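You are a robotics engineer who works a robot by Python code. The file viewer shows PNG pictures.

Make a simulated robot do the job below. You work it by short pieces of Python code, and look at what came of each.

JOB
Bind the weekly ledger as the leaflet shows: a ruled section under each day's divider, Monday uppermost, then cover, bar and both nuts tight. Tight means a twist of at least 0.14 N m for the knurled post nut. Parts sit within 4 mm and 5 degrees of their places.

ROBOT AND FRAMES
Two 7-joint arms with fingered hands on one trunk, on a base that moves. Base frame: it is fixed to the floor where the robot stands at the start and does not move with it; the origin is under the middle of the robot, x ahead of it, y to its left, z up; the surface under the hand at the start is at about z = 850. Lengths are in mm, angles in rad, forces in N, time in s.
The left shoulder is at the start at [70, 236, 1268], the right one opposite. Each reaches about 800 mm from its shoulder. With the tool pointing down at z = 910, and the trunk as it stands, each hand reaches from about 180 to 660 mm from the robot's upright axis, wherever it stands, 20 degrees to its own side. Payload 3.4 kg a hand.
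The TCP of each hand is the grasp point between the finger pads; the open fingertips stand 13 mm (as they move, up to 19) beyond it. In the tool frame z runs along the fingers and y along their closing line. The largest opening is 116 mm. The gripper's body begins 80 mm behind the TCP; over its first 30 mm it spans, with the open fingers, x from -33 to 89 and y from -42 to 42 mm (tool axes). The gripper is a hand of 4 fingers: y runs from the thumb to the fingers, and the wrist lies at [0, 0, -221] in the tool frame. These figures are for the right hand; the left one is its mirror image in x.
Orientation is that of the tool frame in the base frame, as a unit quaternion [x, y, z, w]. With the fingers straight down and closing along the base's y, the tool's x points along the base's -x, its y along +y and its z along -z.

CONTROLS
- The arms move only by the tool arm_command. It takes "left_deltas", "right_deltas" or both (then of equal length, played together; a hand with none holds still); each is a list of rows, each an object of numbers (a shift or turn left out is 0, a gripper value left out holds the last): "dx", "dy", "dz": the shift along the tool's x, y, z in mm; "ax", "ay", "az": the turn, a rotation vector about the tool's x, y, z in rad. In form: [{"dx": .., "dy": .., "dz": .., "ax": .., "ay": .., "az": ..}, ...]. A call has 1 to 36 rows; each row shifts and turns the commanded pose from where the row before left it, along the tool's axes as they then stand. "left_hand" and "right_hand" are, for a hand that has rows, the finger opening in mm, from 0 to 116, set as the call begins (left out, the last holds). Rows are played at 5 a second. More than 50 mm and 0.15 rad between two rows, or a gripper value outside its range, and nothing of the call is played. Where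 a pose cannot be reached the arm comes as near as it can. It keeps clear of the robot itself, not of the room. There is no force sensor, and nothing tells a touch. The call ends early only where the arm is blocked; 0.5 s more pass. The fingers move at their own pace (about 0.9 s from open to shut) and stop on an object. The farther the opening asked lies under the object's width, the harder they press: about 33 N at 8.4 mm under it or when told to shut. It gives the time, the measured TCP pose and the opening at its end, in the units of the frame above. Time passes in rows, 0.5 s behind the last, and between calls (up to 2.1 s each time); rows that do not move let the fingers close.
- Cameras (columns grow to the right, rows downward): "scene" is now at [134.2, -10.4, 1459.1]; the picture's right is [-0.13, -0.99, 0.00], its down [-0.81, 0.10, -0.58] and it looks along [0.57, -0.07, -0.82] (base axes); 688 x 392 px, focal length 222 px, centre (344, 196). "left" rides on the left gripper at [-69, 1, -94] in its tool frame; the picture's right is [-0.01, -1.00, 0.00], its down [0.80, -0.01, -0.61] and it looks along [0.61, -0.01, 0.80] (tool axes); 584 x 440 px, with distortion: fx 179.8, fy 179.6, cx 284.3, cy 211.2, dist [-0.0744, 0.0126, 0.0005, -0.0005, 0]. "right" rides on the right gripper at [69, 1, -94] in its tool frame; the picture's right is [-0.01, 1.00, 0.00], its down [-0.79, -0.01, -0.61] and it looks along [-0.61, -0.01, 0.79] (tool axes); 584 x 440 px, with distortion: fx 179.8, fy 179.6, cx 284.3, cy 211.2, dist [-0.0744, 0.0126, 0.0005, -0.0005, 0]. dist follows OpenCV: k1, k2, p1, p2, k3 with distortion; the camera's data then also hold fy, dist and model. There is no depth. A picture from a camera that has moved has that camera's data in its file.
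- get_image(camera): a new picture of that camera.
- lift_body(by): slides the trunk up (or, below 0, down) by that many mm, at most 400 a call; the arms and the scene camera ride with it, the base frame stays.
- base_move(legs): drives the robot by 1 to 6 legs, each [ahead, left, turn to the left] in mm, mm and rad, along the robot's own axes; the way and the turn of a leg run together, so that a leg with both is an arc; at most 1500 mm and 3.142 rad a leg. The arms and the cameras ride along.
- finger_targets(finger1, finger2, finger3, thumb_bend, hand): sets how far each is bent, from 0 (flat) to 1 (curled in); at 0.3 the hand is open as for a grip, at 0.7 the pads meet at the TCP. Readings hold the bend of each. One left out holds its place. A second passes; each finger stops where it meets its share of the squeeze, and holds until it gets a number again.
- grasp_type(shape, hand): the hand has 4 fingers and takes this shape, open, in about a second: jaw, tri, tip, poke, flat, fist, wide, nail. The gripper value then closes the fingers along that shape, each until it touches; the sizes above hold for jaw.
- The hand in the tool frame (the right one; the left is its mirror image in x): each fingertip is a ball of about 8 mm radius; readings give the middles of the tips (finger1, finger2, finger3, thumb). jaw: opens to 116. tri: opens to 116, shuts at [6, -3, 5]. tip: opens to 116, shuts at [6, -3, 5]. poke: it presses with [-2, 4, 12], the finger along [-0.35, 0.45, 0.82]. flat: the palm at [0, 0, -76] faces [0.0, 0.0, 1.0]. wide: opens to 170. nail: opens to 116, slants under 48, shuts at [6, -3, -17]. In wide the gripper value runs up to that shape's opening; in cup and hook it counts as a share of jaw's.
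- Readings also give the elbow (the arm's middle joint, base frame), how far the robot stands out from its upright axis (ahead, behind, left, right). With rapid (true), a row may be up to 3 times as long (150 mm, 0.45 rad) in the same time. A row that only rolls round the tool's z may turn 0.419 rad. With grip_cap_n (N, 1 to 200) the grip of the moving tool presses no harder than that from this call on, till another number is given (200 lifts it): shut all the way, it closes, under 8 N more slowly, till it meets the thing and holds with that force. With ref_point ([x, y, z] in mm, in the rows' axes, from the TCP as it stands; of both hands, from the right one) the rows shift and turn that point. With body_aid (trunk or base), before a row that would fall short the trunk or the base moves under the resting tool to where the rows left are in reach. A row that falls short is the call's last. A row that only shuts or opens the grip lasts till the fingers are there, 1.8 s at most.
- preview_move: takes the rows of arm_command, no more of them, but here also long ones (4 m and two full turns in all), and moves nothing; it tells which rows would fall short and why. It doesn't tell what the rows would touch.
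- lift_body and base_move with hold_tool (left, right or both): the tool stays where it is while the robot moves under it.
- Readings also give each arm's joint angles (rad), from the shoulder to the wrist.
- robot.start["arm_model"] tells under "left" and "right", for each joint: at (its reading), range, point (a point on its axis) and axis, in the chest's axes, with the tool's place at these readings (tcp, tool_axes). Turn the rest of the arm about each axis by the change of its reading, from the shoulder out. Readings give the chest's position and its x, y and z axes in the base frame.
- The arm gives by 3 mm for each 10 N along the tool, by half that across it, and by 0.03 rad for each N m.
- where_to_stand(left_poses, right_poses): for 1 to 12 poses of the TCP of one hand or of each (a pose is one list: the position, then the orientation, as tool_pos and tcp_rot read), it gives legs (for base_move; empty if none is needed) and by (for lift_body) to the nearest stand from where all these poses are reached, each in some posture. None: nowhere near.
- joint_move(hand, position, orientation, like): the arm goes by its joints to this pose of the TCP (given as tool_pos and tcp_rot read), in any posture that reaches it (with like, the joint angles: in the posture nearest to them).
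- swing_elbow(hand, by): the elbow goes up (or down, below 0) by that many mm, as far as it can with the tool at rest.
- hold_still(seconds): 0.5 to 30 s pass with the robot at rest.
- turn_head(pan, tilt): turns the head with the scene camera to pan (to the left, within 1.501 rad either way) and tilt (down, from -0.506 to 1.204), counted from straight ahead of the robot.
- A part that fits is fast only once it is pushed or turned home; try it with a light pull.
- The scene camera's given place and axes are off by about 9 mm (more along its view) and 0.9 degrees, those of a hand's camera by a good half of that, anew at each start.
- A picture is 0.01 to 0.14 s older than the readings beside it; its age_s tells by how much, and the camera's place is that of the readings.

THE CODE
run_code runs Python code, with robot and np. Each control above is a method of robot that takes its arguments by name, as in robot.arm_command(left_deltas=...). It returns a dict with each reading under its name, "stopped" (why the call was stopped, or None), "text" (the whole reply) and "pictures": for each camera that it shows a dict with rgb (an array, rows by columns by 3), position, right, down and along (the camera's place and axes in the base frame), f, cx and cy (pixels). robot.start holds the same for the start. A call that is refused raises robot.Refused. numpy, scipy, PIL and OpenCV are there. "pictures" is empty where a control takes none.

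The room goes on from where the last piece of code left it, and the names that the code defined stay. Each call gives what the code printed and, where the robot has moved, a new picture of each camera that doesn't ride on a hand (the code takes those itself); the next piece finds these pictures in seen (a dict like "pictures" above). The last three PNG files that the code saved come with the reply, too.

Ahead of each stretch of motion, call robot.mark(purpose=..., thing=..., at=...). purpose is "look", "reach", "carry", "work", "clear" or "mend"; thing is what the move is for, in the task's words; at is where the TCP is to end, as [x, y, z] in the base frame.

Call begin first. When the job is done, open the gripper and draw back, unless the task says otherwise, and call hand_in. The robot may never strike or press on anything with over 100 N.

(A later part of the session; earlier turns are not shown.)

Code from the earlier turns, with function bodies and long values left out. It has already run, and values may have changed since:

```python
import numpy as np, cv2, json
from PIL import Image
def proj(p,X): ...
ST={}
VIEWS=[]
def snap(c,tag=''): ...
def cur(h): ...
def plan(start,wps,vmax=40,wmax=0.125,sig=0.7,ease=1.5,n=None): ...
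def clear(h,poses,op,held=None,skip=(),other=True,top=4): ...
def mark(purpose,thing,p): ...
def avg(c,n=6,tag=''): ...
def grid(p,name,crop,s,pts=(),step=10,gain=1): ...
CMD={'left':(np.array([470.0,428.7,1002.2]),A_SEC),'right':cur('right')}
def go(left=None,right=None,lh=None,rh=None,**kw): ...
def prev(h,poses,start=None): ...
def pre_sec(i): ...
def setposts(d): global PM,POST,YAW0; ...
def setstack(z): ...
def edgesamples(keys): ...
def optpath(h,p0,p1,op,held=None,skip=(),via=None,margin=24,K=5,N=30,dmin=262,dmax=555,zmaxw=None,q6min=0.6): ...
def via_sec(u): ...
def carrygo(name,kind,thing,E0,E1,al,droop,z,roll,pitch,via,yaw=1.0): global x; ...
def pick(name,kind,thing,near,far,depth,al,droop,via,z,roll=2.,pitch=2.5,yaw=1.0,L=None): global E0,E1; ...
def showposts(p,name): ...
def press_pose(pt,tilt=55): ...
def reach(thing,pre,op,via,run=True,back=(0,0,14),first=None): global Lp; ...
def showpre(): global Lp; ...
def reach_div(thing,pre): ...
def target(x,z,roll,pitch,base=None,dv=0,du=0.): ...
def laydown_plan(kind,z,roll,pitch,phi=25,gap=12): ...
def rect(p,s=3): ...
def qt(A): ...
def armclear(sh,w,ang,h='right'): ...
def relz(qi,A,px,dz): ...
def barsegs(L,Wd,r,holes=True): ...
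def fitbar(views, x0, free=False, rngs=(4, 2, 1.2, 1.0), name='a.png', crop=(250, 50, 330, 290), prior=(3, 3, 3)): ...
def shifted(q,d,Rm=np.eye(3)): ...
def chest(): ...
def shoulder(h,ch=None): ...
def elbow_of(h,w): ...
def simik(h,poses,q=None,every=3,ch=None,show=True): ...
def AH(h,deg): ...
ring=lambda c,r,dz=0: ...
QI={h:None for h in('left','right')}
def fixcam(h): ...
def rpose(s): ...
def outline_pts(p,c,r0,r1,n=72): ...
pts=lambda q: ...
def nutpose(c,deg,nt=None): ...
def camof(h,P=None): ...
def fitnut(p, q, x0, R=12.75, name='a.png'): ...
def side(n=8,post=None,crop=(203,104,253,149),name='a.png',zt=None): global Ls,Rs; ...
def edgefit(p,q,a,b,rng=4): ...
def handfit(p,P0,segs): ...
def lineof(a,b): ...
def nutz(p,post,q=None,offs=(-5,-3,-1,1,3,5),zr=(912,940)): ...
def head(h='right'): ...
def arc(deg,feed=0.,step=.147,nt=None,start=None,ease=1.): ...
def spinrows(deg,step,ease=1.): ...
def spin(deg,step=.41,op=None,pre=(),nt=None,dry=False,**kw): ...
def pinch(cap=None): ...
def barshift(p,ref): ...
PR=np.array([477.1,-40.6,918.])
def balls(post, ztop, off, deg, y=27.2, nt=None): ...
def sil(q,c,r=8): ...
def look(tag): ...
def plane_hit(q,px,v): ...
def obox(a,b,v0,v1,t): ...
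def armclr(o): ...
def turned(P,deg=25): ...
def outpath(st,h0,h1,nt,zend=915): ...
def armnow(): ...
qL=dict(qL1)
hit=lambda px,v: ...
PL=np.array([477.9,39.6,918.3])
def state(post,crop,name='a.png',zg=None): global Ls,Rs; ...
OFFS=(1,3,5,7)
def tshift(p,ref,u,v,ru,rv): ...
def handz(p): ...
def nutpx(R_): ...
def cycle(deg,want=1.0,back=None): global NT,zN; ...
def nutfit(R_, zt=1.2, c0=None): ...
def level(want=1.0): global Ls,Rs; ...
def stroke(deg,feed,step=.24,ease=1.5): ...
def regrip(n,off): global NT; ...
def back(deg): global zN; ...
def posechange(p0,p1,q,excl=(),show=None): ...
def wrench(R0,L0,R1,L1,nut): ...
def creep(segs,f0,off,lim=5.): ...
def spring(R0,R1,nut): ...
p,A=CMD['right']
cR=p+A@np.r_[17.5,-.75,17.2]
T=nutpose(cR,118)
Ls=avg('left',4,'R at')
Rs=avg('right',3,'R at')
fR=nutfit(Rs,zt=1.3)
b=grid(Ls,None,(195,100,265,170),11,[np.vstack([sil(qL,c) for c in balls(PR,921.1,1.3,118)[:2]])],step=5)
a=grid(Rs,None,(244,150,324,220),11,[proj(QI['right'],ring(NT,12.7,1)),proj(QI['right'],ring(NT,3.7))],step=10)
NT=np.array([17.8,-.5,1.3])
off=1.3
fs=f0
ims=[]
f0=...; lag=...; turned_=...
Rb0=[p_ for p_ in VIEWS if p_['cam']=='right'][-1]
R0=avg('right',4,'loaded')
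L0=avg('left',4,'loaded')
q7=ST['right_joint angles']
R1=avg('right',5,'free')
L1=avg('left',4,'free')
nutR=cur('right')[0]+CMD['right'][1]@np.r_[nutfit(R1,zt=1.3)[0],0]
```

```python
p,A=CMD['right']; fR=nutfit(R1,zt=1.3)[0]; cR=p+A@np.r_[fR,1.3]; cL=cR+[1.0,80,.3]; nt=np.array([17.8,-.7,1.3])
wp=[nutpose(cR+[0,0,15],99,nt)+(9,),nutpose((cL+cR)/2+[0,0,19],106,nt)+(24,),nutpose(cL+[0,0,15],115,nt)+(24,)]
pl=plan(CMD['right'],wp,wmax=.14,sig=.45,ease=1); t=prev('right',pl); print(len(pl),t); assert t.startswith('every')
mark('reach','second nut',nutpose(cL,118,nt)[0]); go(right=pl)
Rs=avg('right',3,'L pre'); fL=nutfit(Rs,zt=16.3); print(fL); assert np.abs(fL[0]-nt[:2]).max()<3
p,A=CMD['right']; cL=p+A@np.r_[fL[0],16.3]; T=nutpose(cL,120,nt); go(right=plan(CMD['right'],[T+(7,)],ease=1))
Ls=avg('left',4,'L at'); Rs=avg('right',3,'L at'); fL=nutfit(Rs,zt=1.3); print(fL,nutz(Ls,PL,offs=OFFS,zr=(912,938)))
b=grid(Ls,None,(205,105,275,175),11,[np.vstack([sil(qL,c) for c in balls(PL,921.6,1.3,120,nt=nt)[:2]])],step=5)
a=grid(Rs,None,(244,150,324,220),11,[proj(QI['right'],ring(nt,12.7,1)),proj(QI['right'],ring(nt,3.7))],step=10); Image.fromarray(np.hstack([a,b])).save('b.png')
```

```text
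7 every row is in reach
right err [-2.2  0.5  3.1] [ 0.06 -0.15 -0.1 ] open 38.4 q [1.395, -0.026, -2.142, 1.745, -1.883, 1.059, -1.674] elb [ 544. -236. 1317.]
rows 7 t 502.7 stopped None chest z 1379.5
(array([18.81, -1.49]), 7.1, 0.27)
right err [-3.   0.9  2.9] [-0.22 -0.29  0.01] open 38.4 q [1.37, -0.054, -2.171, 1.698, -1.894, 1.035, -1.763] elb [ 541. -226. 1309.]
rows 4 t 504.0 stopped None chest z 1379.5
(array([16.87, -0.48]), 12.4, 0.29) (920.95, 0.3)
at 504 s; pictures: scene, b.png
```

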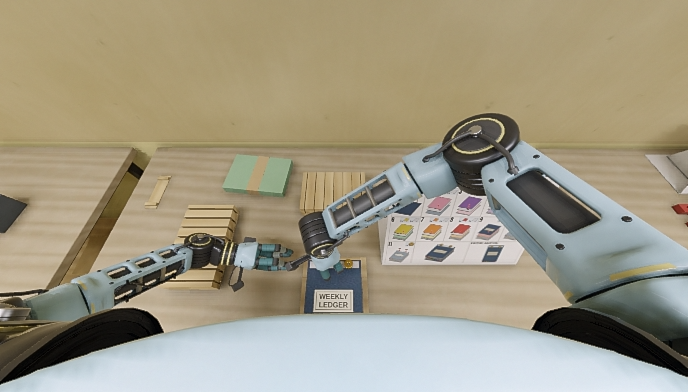

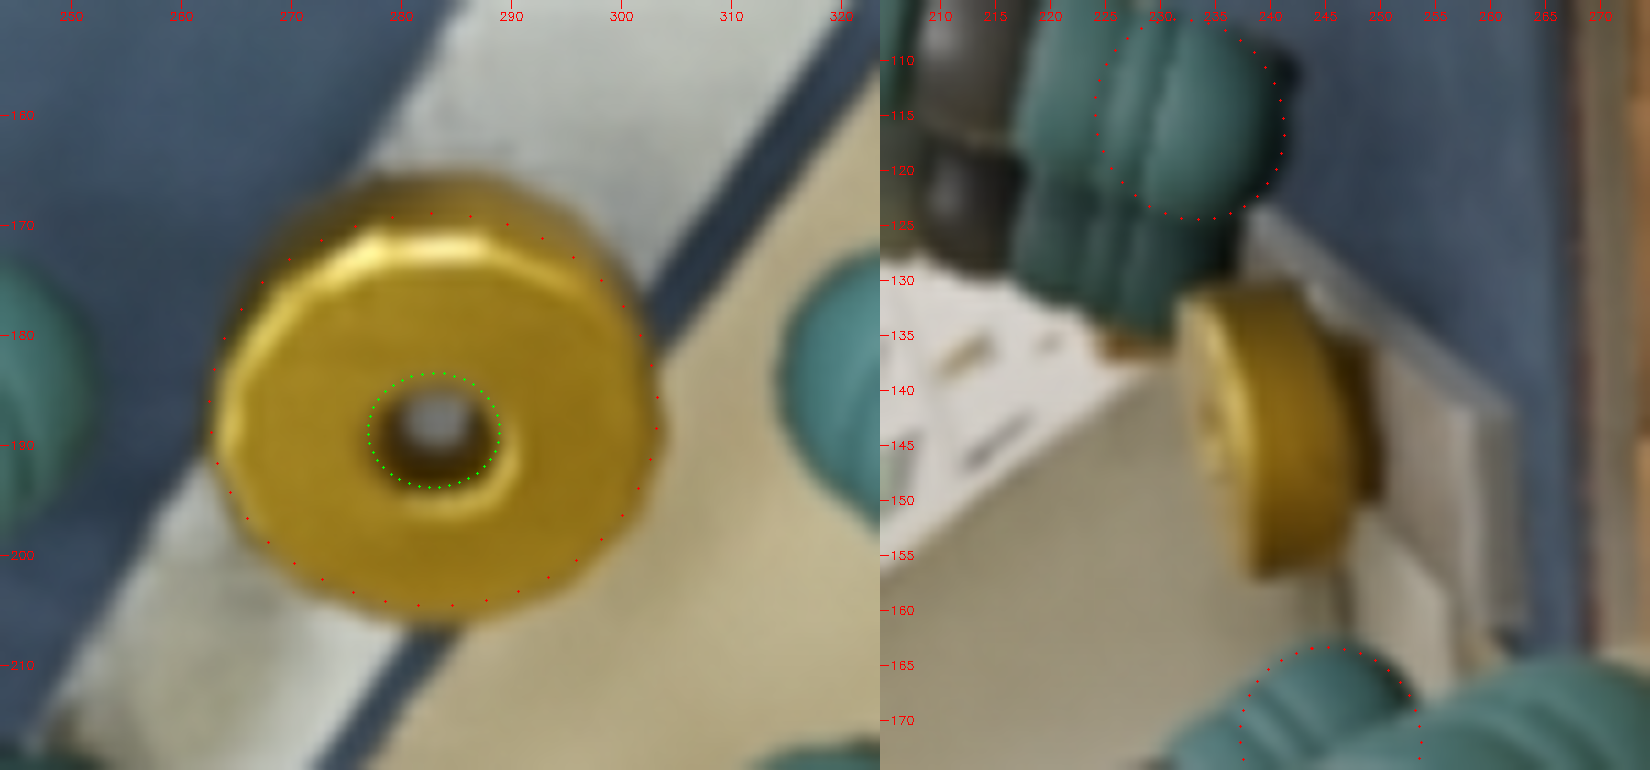

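```python
p,A=CMD['right']; cL=p+A@np.r_[fL[0],1.3]; NT=np.array([17.6,-.5,1.3]); T=nutpose(cL,110)
mark('work','second nut',T[0]); go(right=[nutpose(cL,115),T]); print(nutfit(avg('right',2,'a'),zt=1.3))
go(right=[CMD['right']]*4,rh=12,grip_cap_n=33); print(ST['right_fingertips']); Lref=snap('left','ref')
f0=nutfit(avg('right',2,'a'),zt=off); print(f0); fs=f0; lag=0; ims=[]; turned_=0
for k in range(9):
    d=11; e,er=stroke(d,0.,step=.147,ease=.5); R_=avg('right',2,'b'); f=nutfit(R_,zt=off,c0=f0[0]); dph=(f[1]-f0[1]+18)%25.71-18; lag+=dph; turned_+=d+dph; dc=f[0]-fs[0]; f0=f
    print('    ',f,'lag step',round(dph,1),'sum',round(lag,1),'nut turned',round(turned_,1),'drift',dc.round(1),ST['right_joint angles'][6]); ims.append(grid(R_,None,(254,156,312,212),6,step=0))
    if (dph<-7 and lag<-15) or np.abs(dc).max()>3.3: print('RESISTS'); break
Image.fromarray(np.hstack(ims[-5:])).save('a.png')
```

```text
right err [-2.  2.  4.] [-0.05 -0.1   0.04] open 38.4 q [1.354, -0.037, -2.157, 1.71, -1.913, 1.049, -1.59] elb [ 540. -233. 1304.]
rows 2 t 505.0 stopped None chest z 1379.5
(array([18.03, -1.27]), 1.2, 0.41)
right err [-2.6  1.3  3.4] [-0.14 -0.31  0.04] open 21.5 q [1.353, -0.038, -2.159, 1.709, -1.915, 1.049, -1.588] elb [ 540. -233. 1304.]
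rows 4 t 506.3 stopped None chest z 1379.5
[[19.3, 17.0, 3.1], [-19.4, 4.1, -0.3], [-19.3, -4.6, -1.3], [18.5, -17.3, 2.6]]
(array([17.21, -0.93]), 2.1, 0.35)
stroke 11 rows 2 err [-2.5  1.7  3. ] [-0.37 -0.18  0.89] head 99.0 t 507.2 None [19.3, 17.0, 3.1] [17.4, -17.1, 4.2]
     (array([16.96, -0.73]), -9.1, 0.46) lag step -11.2 sum -11.2 nut turned -0.2 drift [-0.2  0.2] -1.405
stroke 11 rows 2 err [-2.1 -2.8  2.6] [-0.23 -0.12  0.5 ] head 88.0 t 508.1 None [19.0, 15.4, 3.5] [17.4, -16.8, 3.1]
     (array([22.25, -1.39]), 4.9, 0.48) lag step -11.7 sum -22.9 nut turned -0.9 drift [ 5.  -0.5] -1.206
RESISTS
at 508 s; pictures: scene, a.png
```

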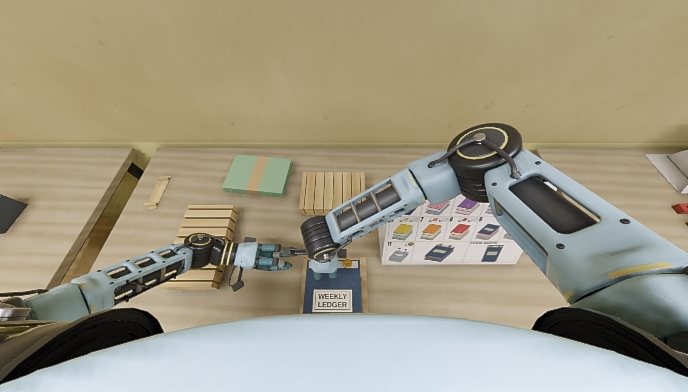

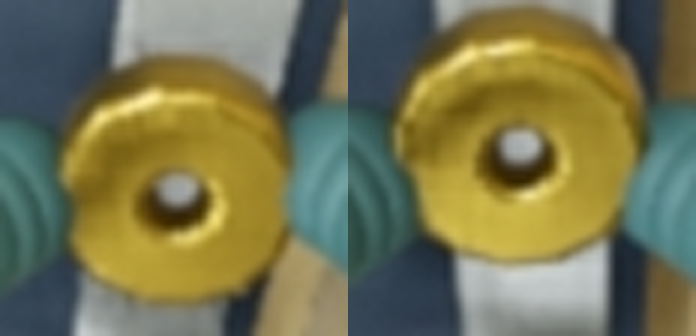

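```python
p,A=CMD['right']; up1=(p+[0,0,20],A); out=(np.array([440,-75,1000.]),AH('right',60))
pl=[CMD['right']]*2+plan(CMD['right'],[up1+(10,),out],wmax=.12,vmax=35); t=prev('right',pl); print(len(pl),t,clear('right',pl[4:],50,top=3)); assert t.startswith('every')
mark('clear','second nut',out[0]); go(right=pl,rh=50)
Rf=avg('right',6,'final'); Lf_=avg('left',10,'final'); Sf=avg('scene',8,'final')
grid(Rf,'a.png',(60,0,460,300),3,step=20); grid(Lf_,'b.png',(195,0,365,180),6,step=10); grid(Sf,'c.png',(285,235,385,320),10,step=10)
print(nutz(Lf_,PL,offs=OFFS,zr=(912,938)),nutz(Lf_,PR,offs=(-10,-8,-6,-4)))
```

```text
10 every row is in reach [(('hand', 'nutL'), (16.0, 0)), (('hand', 'nutR'), (22.3, 1)), (('hand', 'postL'), (25.8, 0))]
right err [-2.6  1.2  3.6] [ 0.13 -0.5  -0.07] open 49.6 q [1.468, 0.354, -2.098, 2.299, -2.047, 1.232, -0.569] elb [ 539. -338. 1339.]
rows 10 t 511.5 stopped None chest z 1380.1
(920.75, 0.21) (920.85, 0.05)
at 512 s; pictures: scene, a.png, b.png, c.png
```

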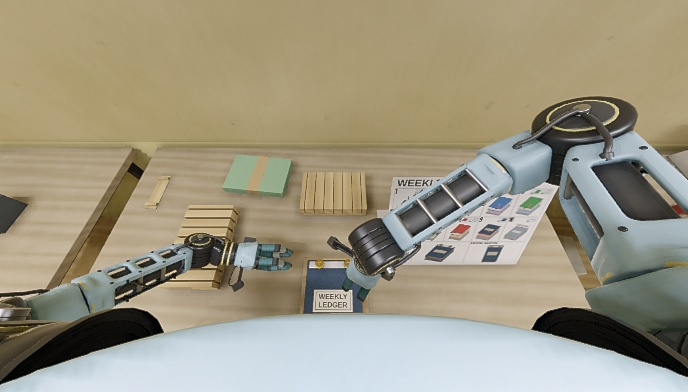

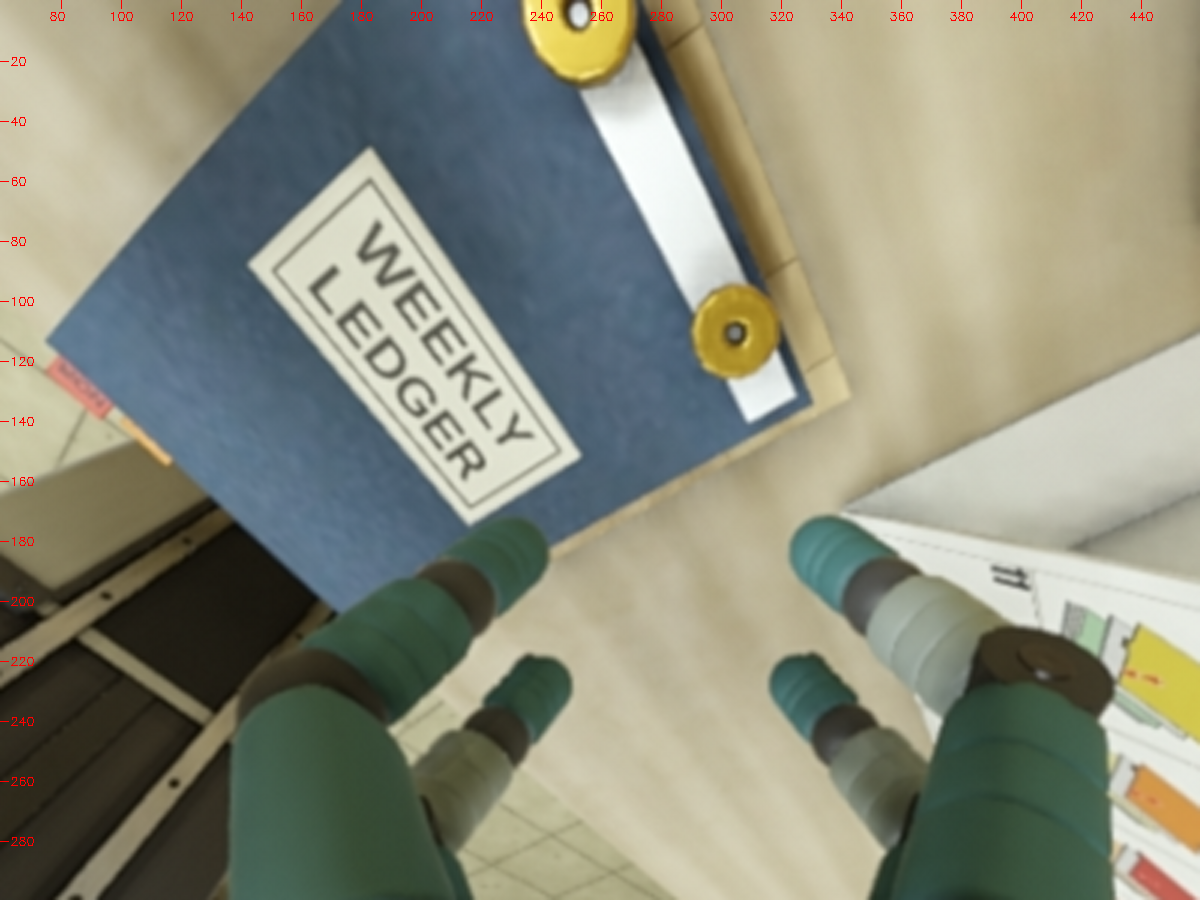

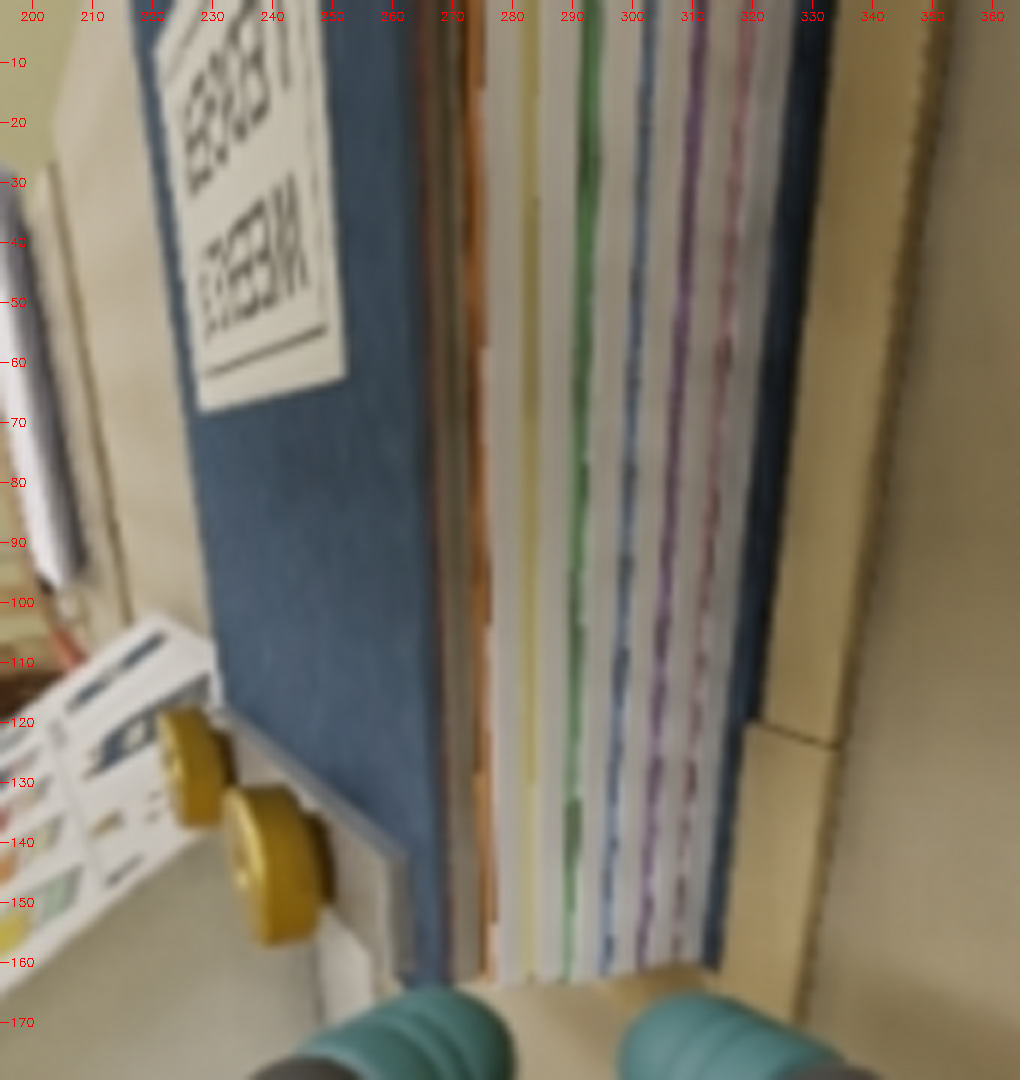

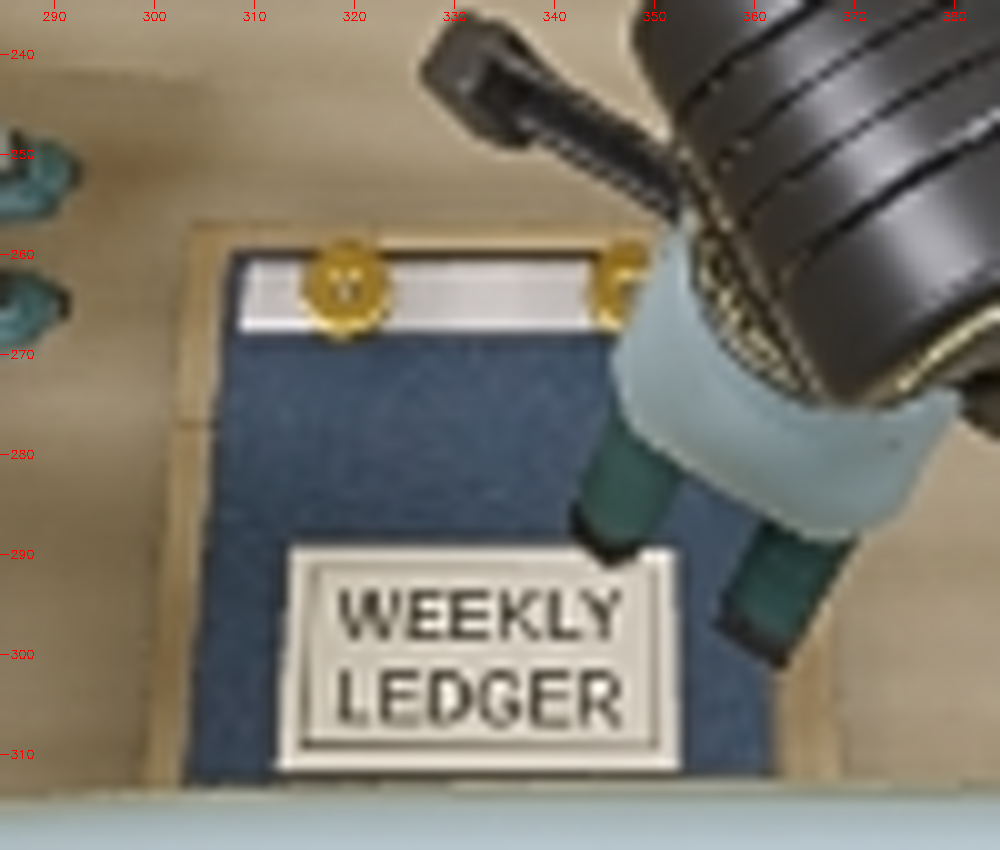

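```python
pR=plan(CMD['right'],[((430,-170,1010),CMD['right'][1])],vmax=30)
pL=plan(CMD['left'],[((480,210,975),CMD['left'][1])],vmax=30)
print(prev('right',pR)); print(prev('left',pL))
print(clear('right',pR,50)); print(clear('left',pL,50))
print(len(pR),len(pL))
```

```text
right hand would fall short: row 5 (row 5: joint 4 at its end (1 is at the shoulder); short by 10.0 mm and 0.0 rad; the last pose is in reach with the trunk moved by 50.0 mm; with body_aid the robot looks for a place from which the rows are in reach)
every row is in reach
[(('hand', 'nutR'), (72.5, 0)), (('hand', 'leaflet'), (79.9, 2)), (('hand', 'postR'), (80.3, 0)), (('hand', 'bar'), (81.9, 0))]
[(('hand', 'table'), (23.5, 0)), (('hand', 'stack'), (54.5, 0)), (('hand', 'frame'), (55.4, 0)), (('hand', 'bar'), (59.0, 0))]
5 5
at 512 s; pictures: scene
```

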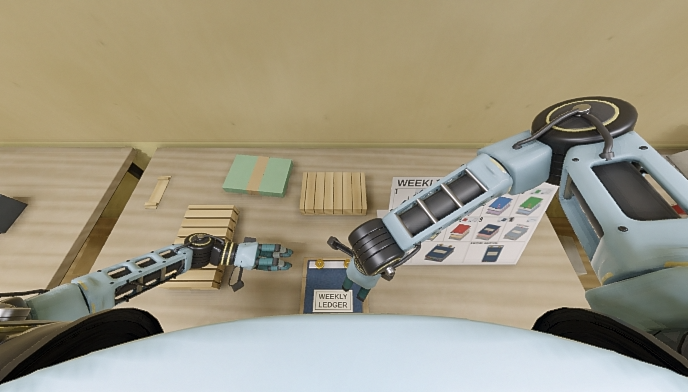

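```python
for tgt in [(470,-170,1000),(480,-180,1005),(490,-190,1010)]:
    pR=plan(CMD['right'],[(tgt,CMD['right'][1])],vmax=30)
    print(tgt,prev('right',pR),clear('right',pR,50),len(pR))
```

```text
(470, -170, 1000) every row is in reach [(('hand', 'leaflet'), (45.0, 4)), (('hand', 'nutR'), (71.6, 0)), (('hand', 'strut'), (74.5, 4)), (('hand', 'postR'), (79.5, 0))] 5
(480, -180, 1005) every row is in reach [(('hand', 'leaflet'), (38.8, 5)), (('hand', 'strut'), (60.6, 5)), (('hand', 'nutR'), (71.4, 0)), (('hand', 'postR'), (79.2, 0))] 6
(490, -190, 1010) every row is in reach [(('hand', 'leaflet'), (32.7, 5)), (('hand', 'strut'), (47.3, 5)), (('hand', 'nutR'), (72.1, 0)), (('hand', 'postR'), (79.9, 0))] 6
at 512 s; pictures: scene
```

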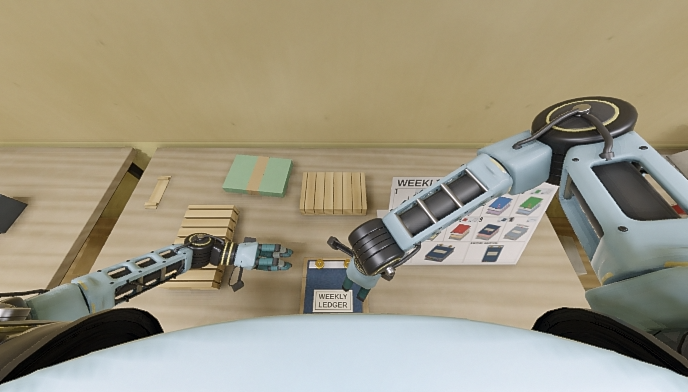

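```python
tR=(462,-165,1000)
pR=plan(CMD['right'],[(tR,CMD['right'][1])],vmax=30)
t=prev('right',pR); print(t, clear('right',pR,50))
if 'every row' not in t:
    tR=(470,-170,1000); pR=plan(CMD['right'],[(tR,CMD['right'][1])],vmax=30)
mark('clear','bound ledger',np.array(tR,float))
r=go(left=pL,right=pR,lh=50,rh=50)
from PIL import Image
for c in ('left','right','scene'):
    im=robot.get_image(camera=c)['pictures'][c]['rgb']
    Image.fromarray(im).resize((im.shape[1]*2,im.shape[0]*2),Image.LANCZOS).save(f'fin_{c}.png')
```

```text
every row is in reach [(('hand', 'leaflet'), (51.9, 4)), (('hand', 'nutR'), (71.4, 0)), (('hand', 'postR'), (79.3, 0)), (('hand', 'bar'), (80.9, 0))]
left err [-3.3 -0.3  0.2] [-0.31  0.01 -0.27] open 49.1 q [-0.08, 1.386, -0.85, 1.728, -0.45, 0.955, 0.81] elb [ 296.  469. 1306.]
right err [-2.3  1.2  4.2] [ 0.14 -0.34  0.04] open 49.6 q [1.58, 0.745, -2.246, 2.431, -2.115, 1.147, -0.817] elb [ 494. -434. 1361.]
rows 5 t 513.2 stopped None chest z 1377.2
at 513 s; pictures: scene, fin_left.png, fin_right.png, fin_scene.png
```

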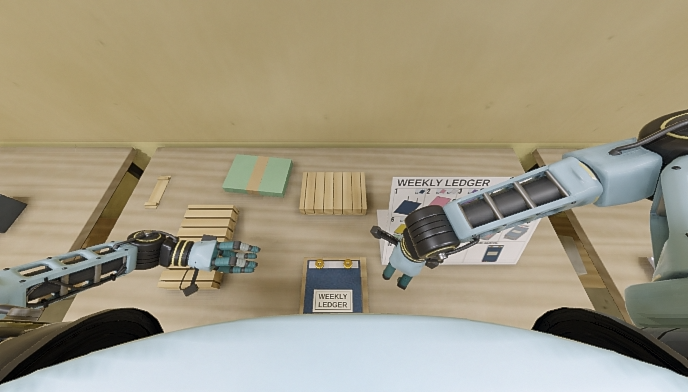

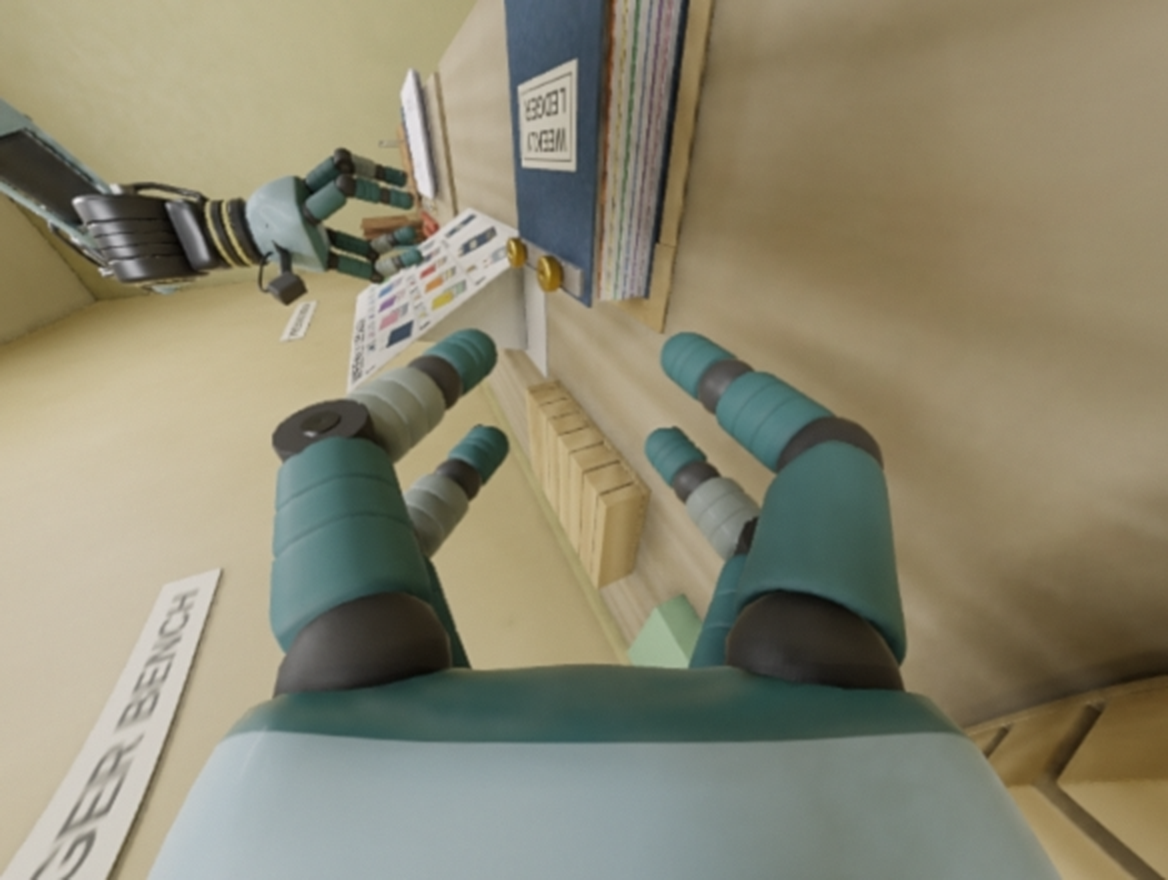

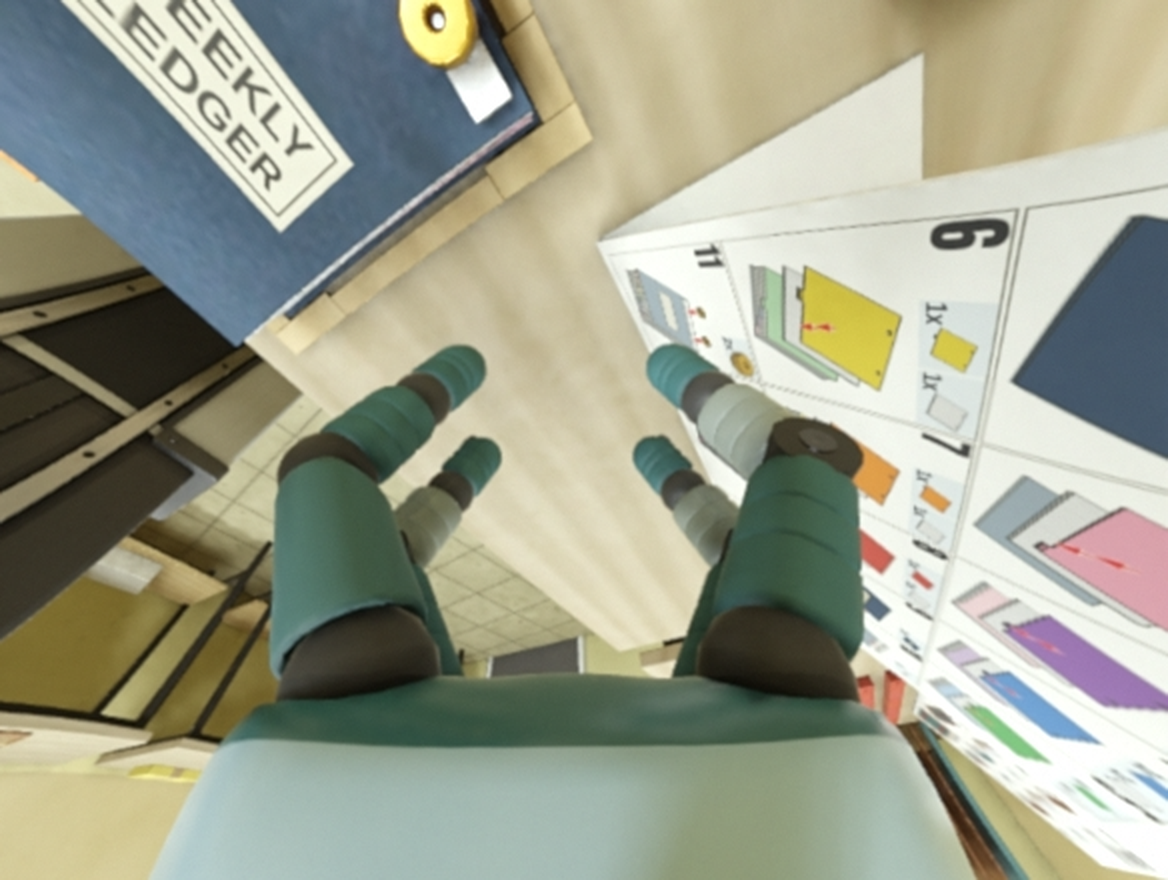

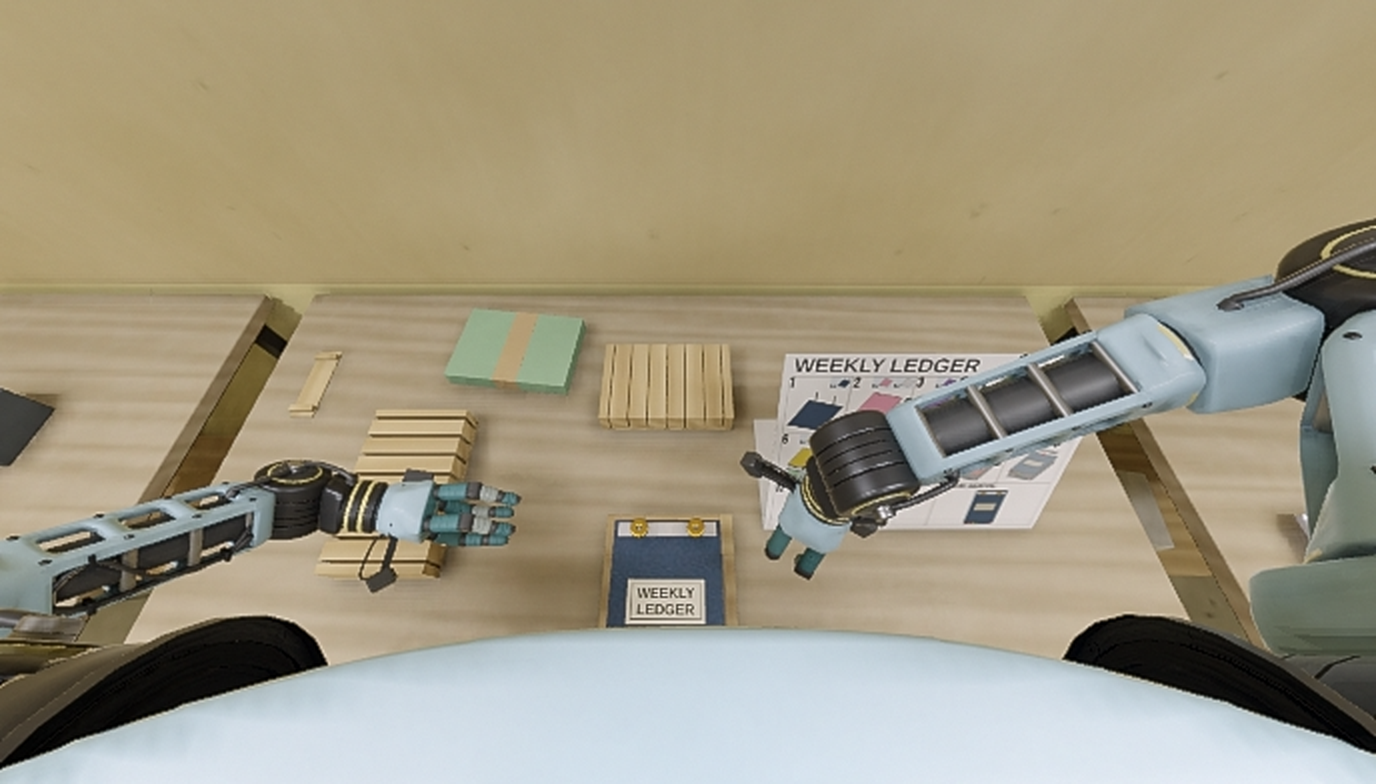

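Request:
hand_in()

```text
Handed in.
```

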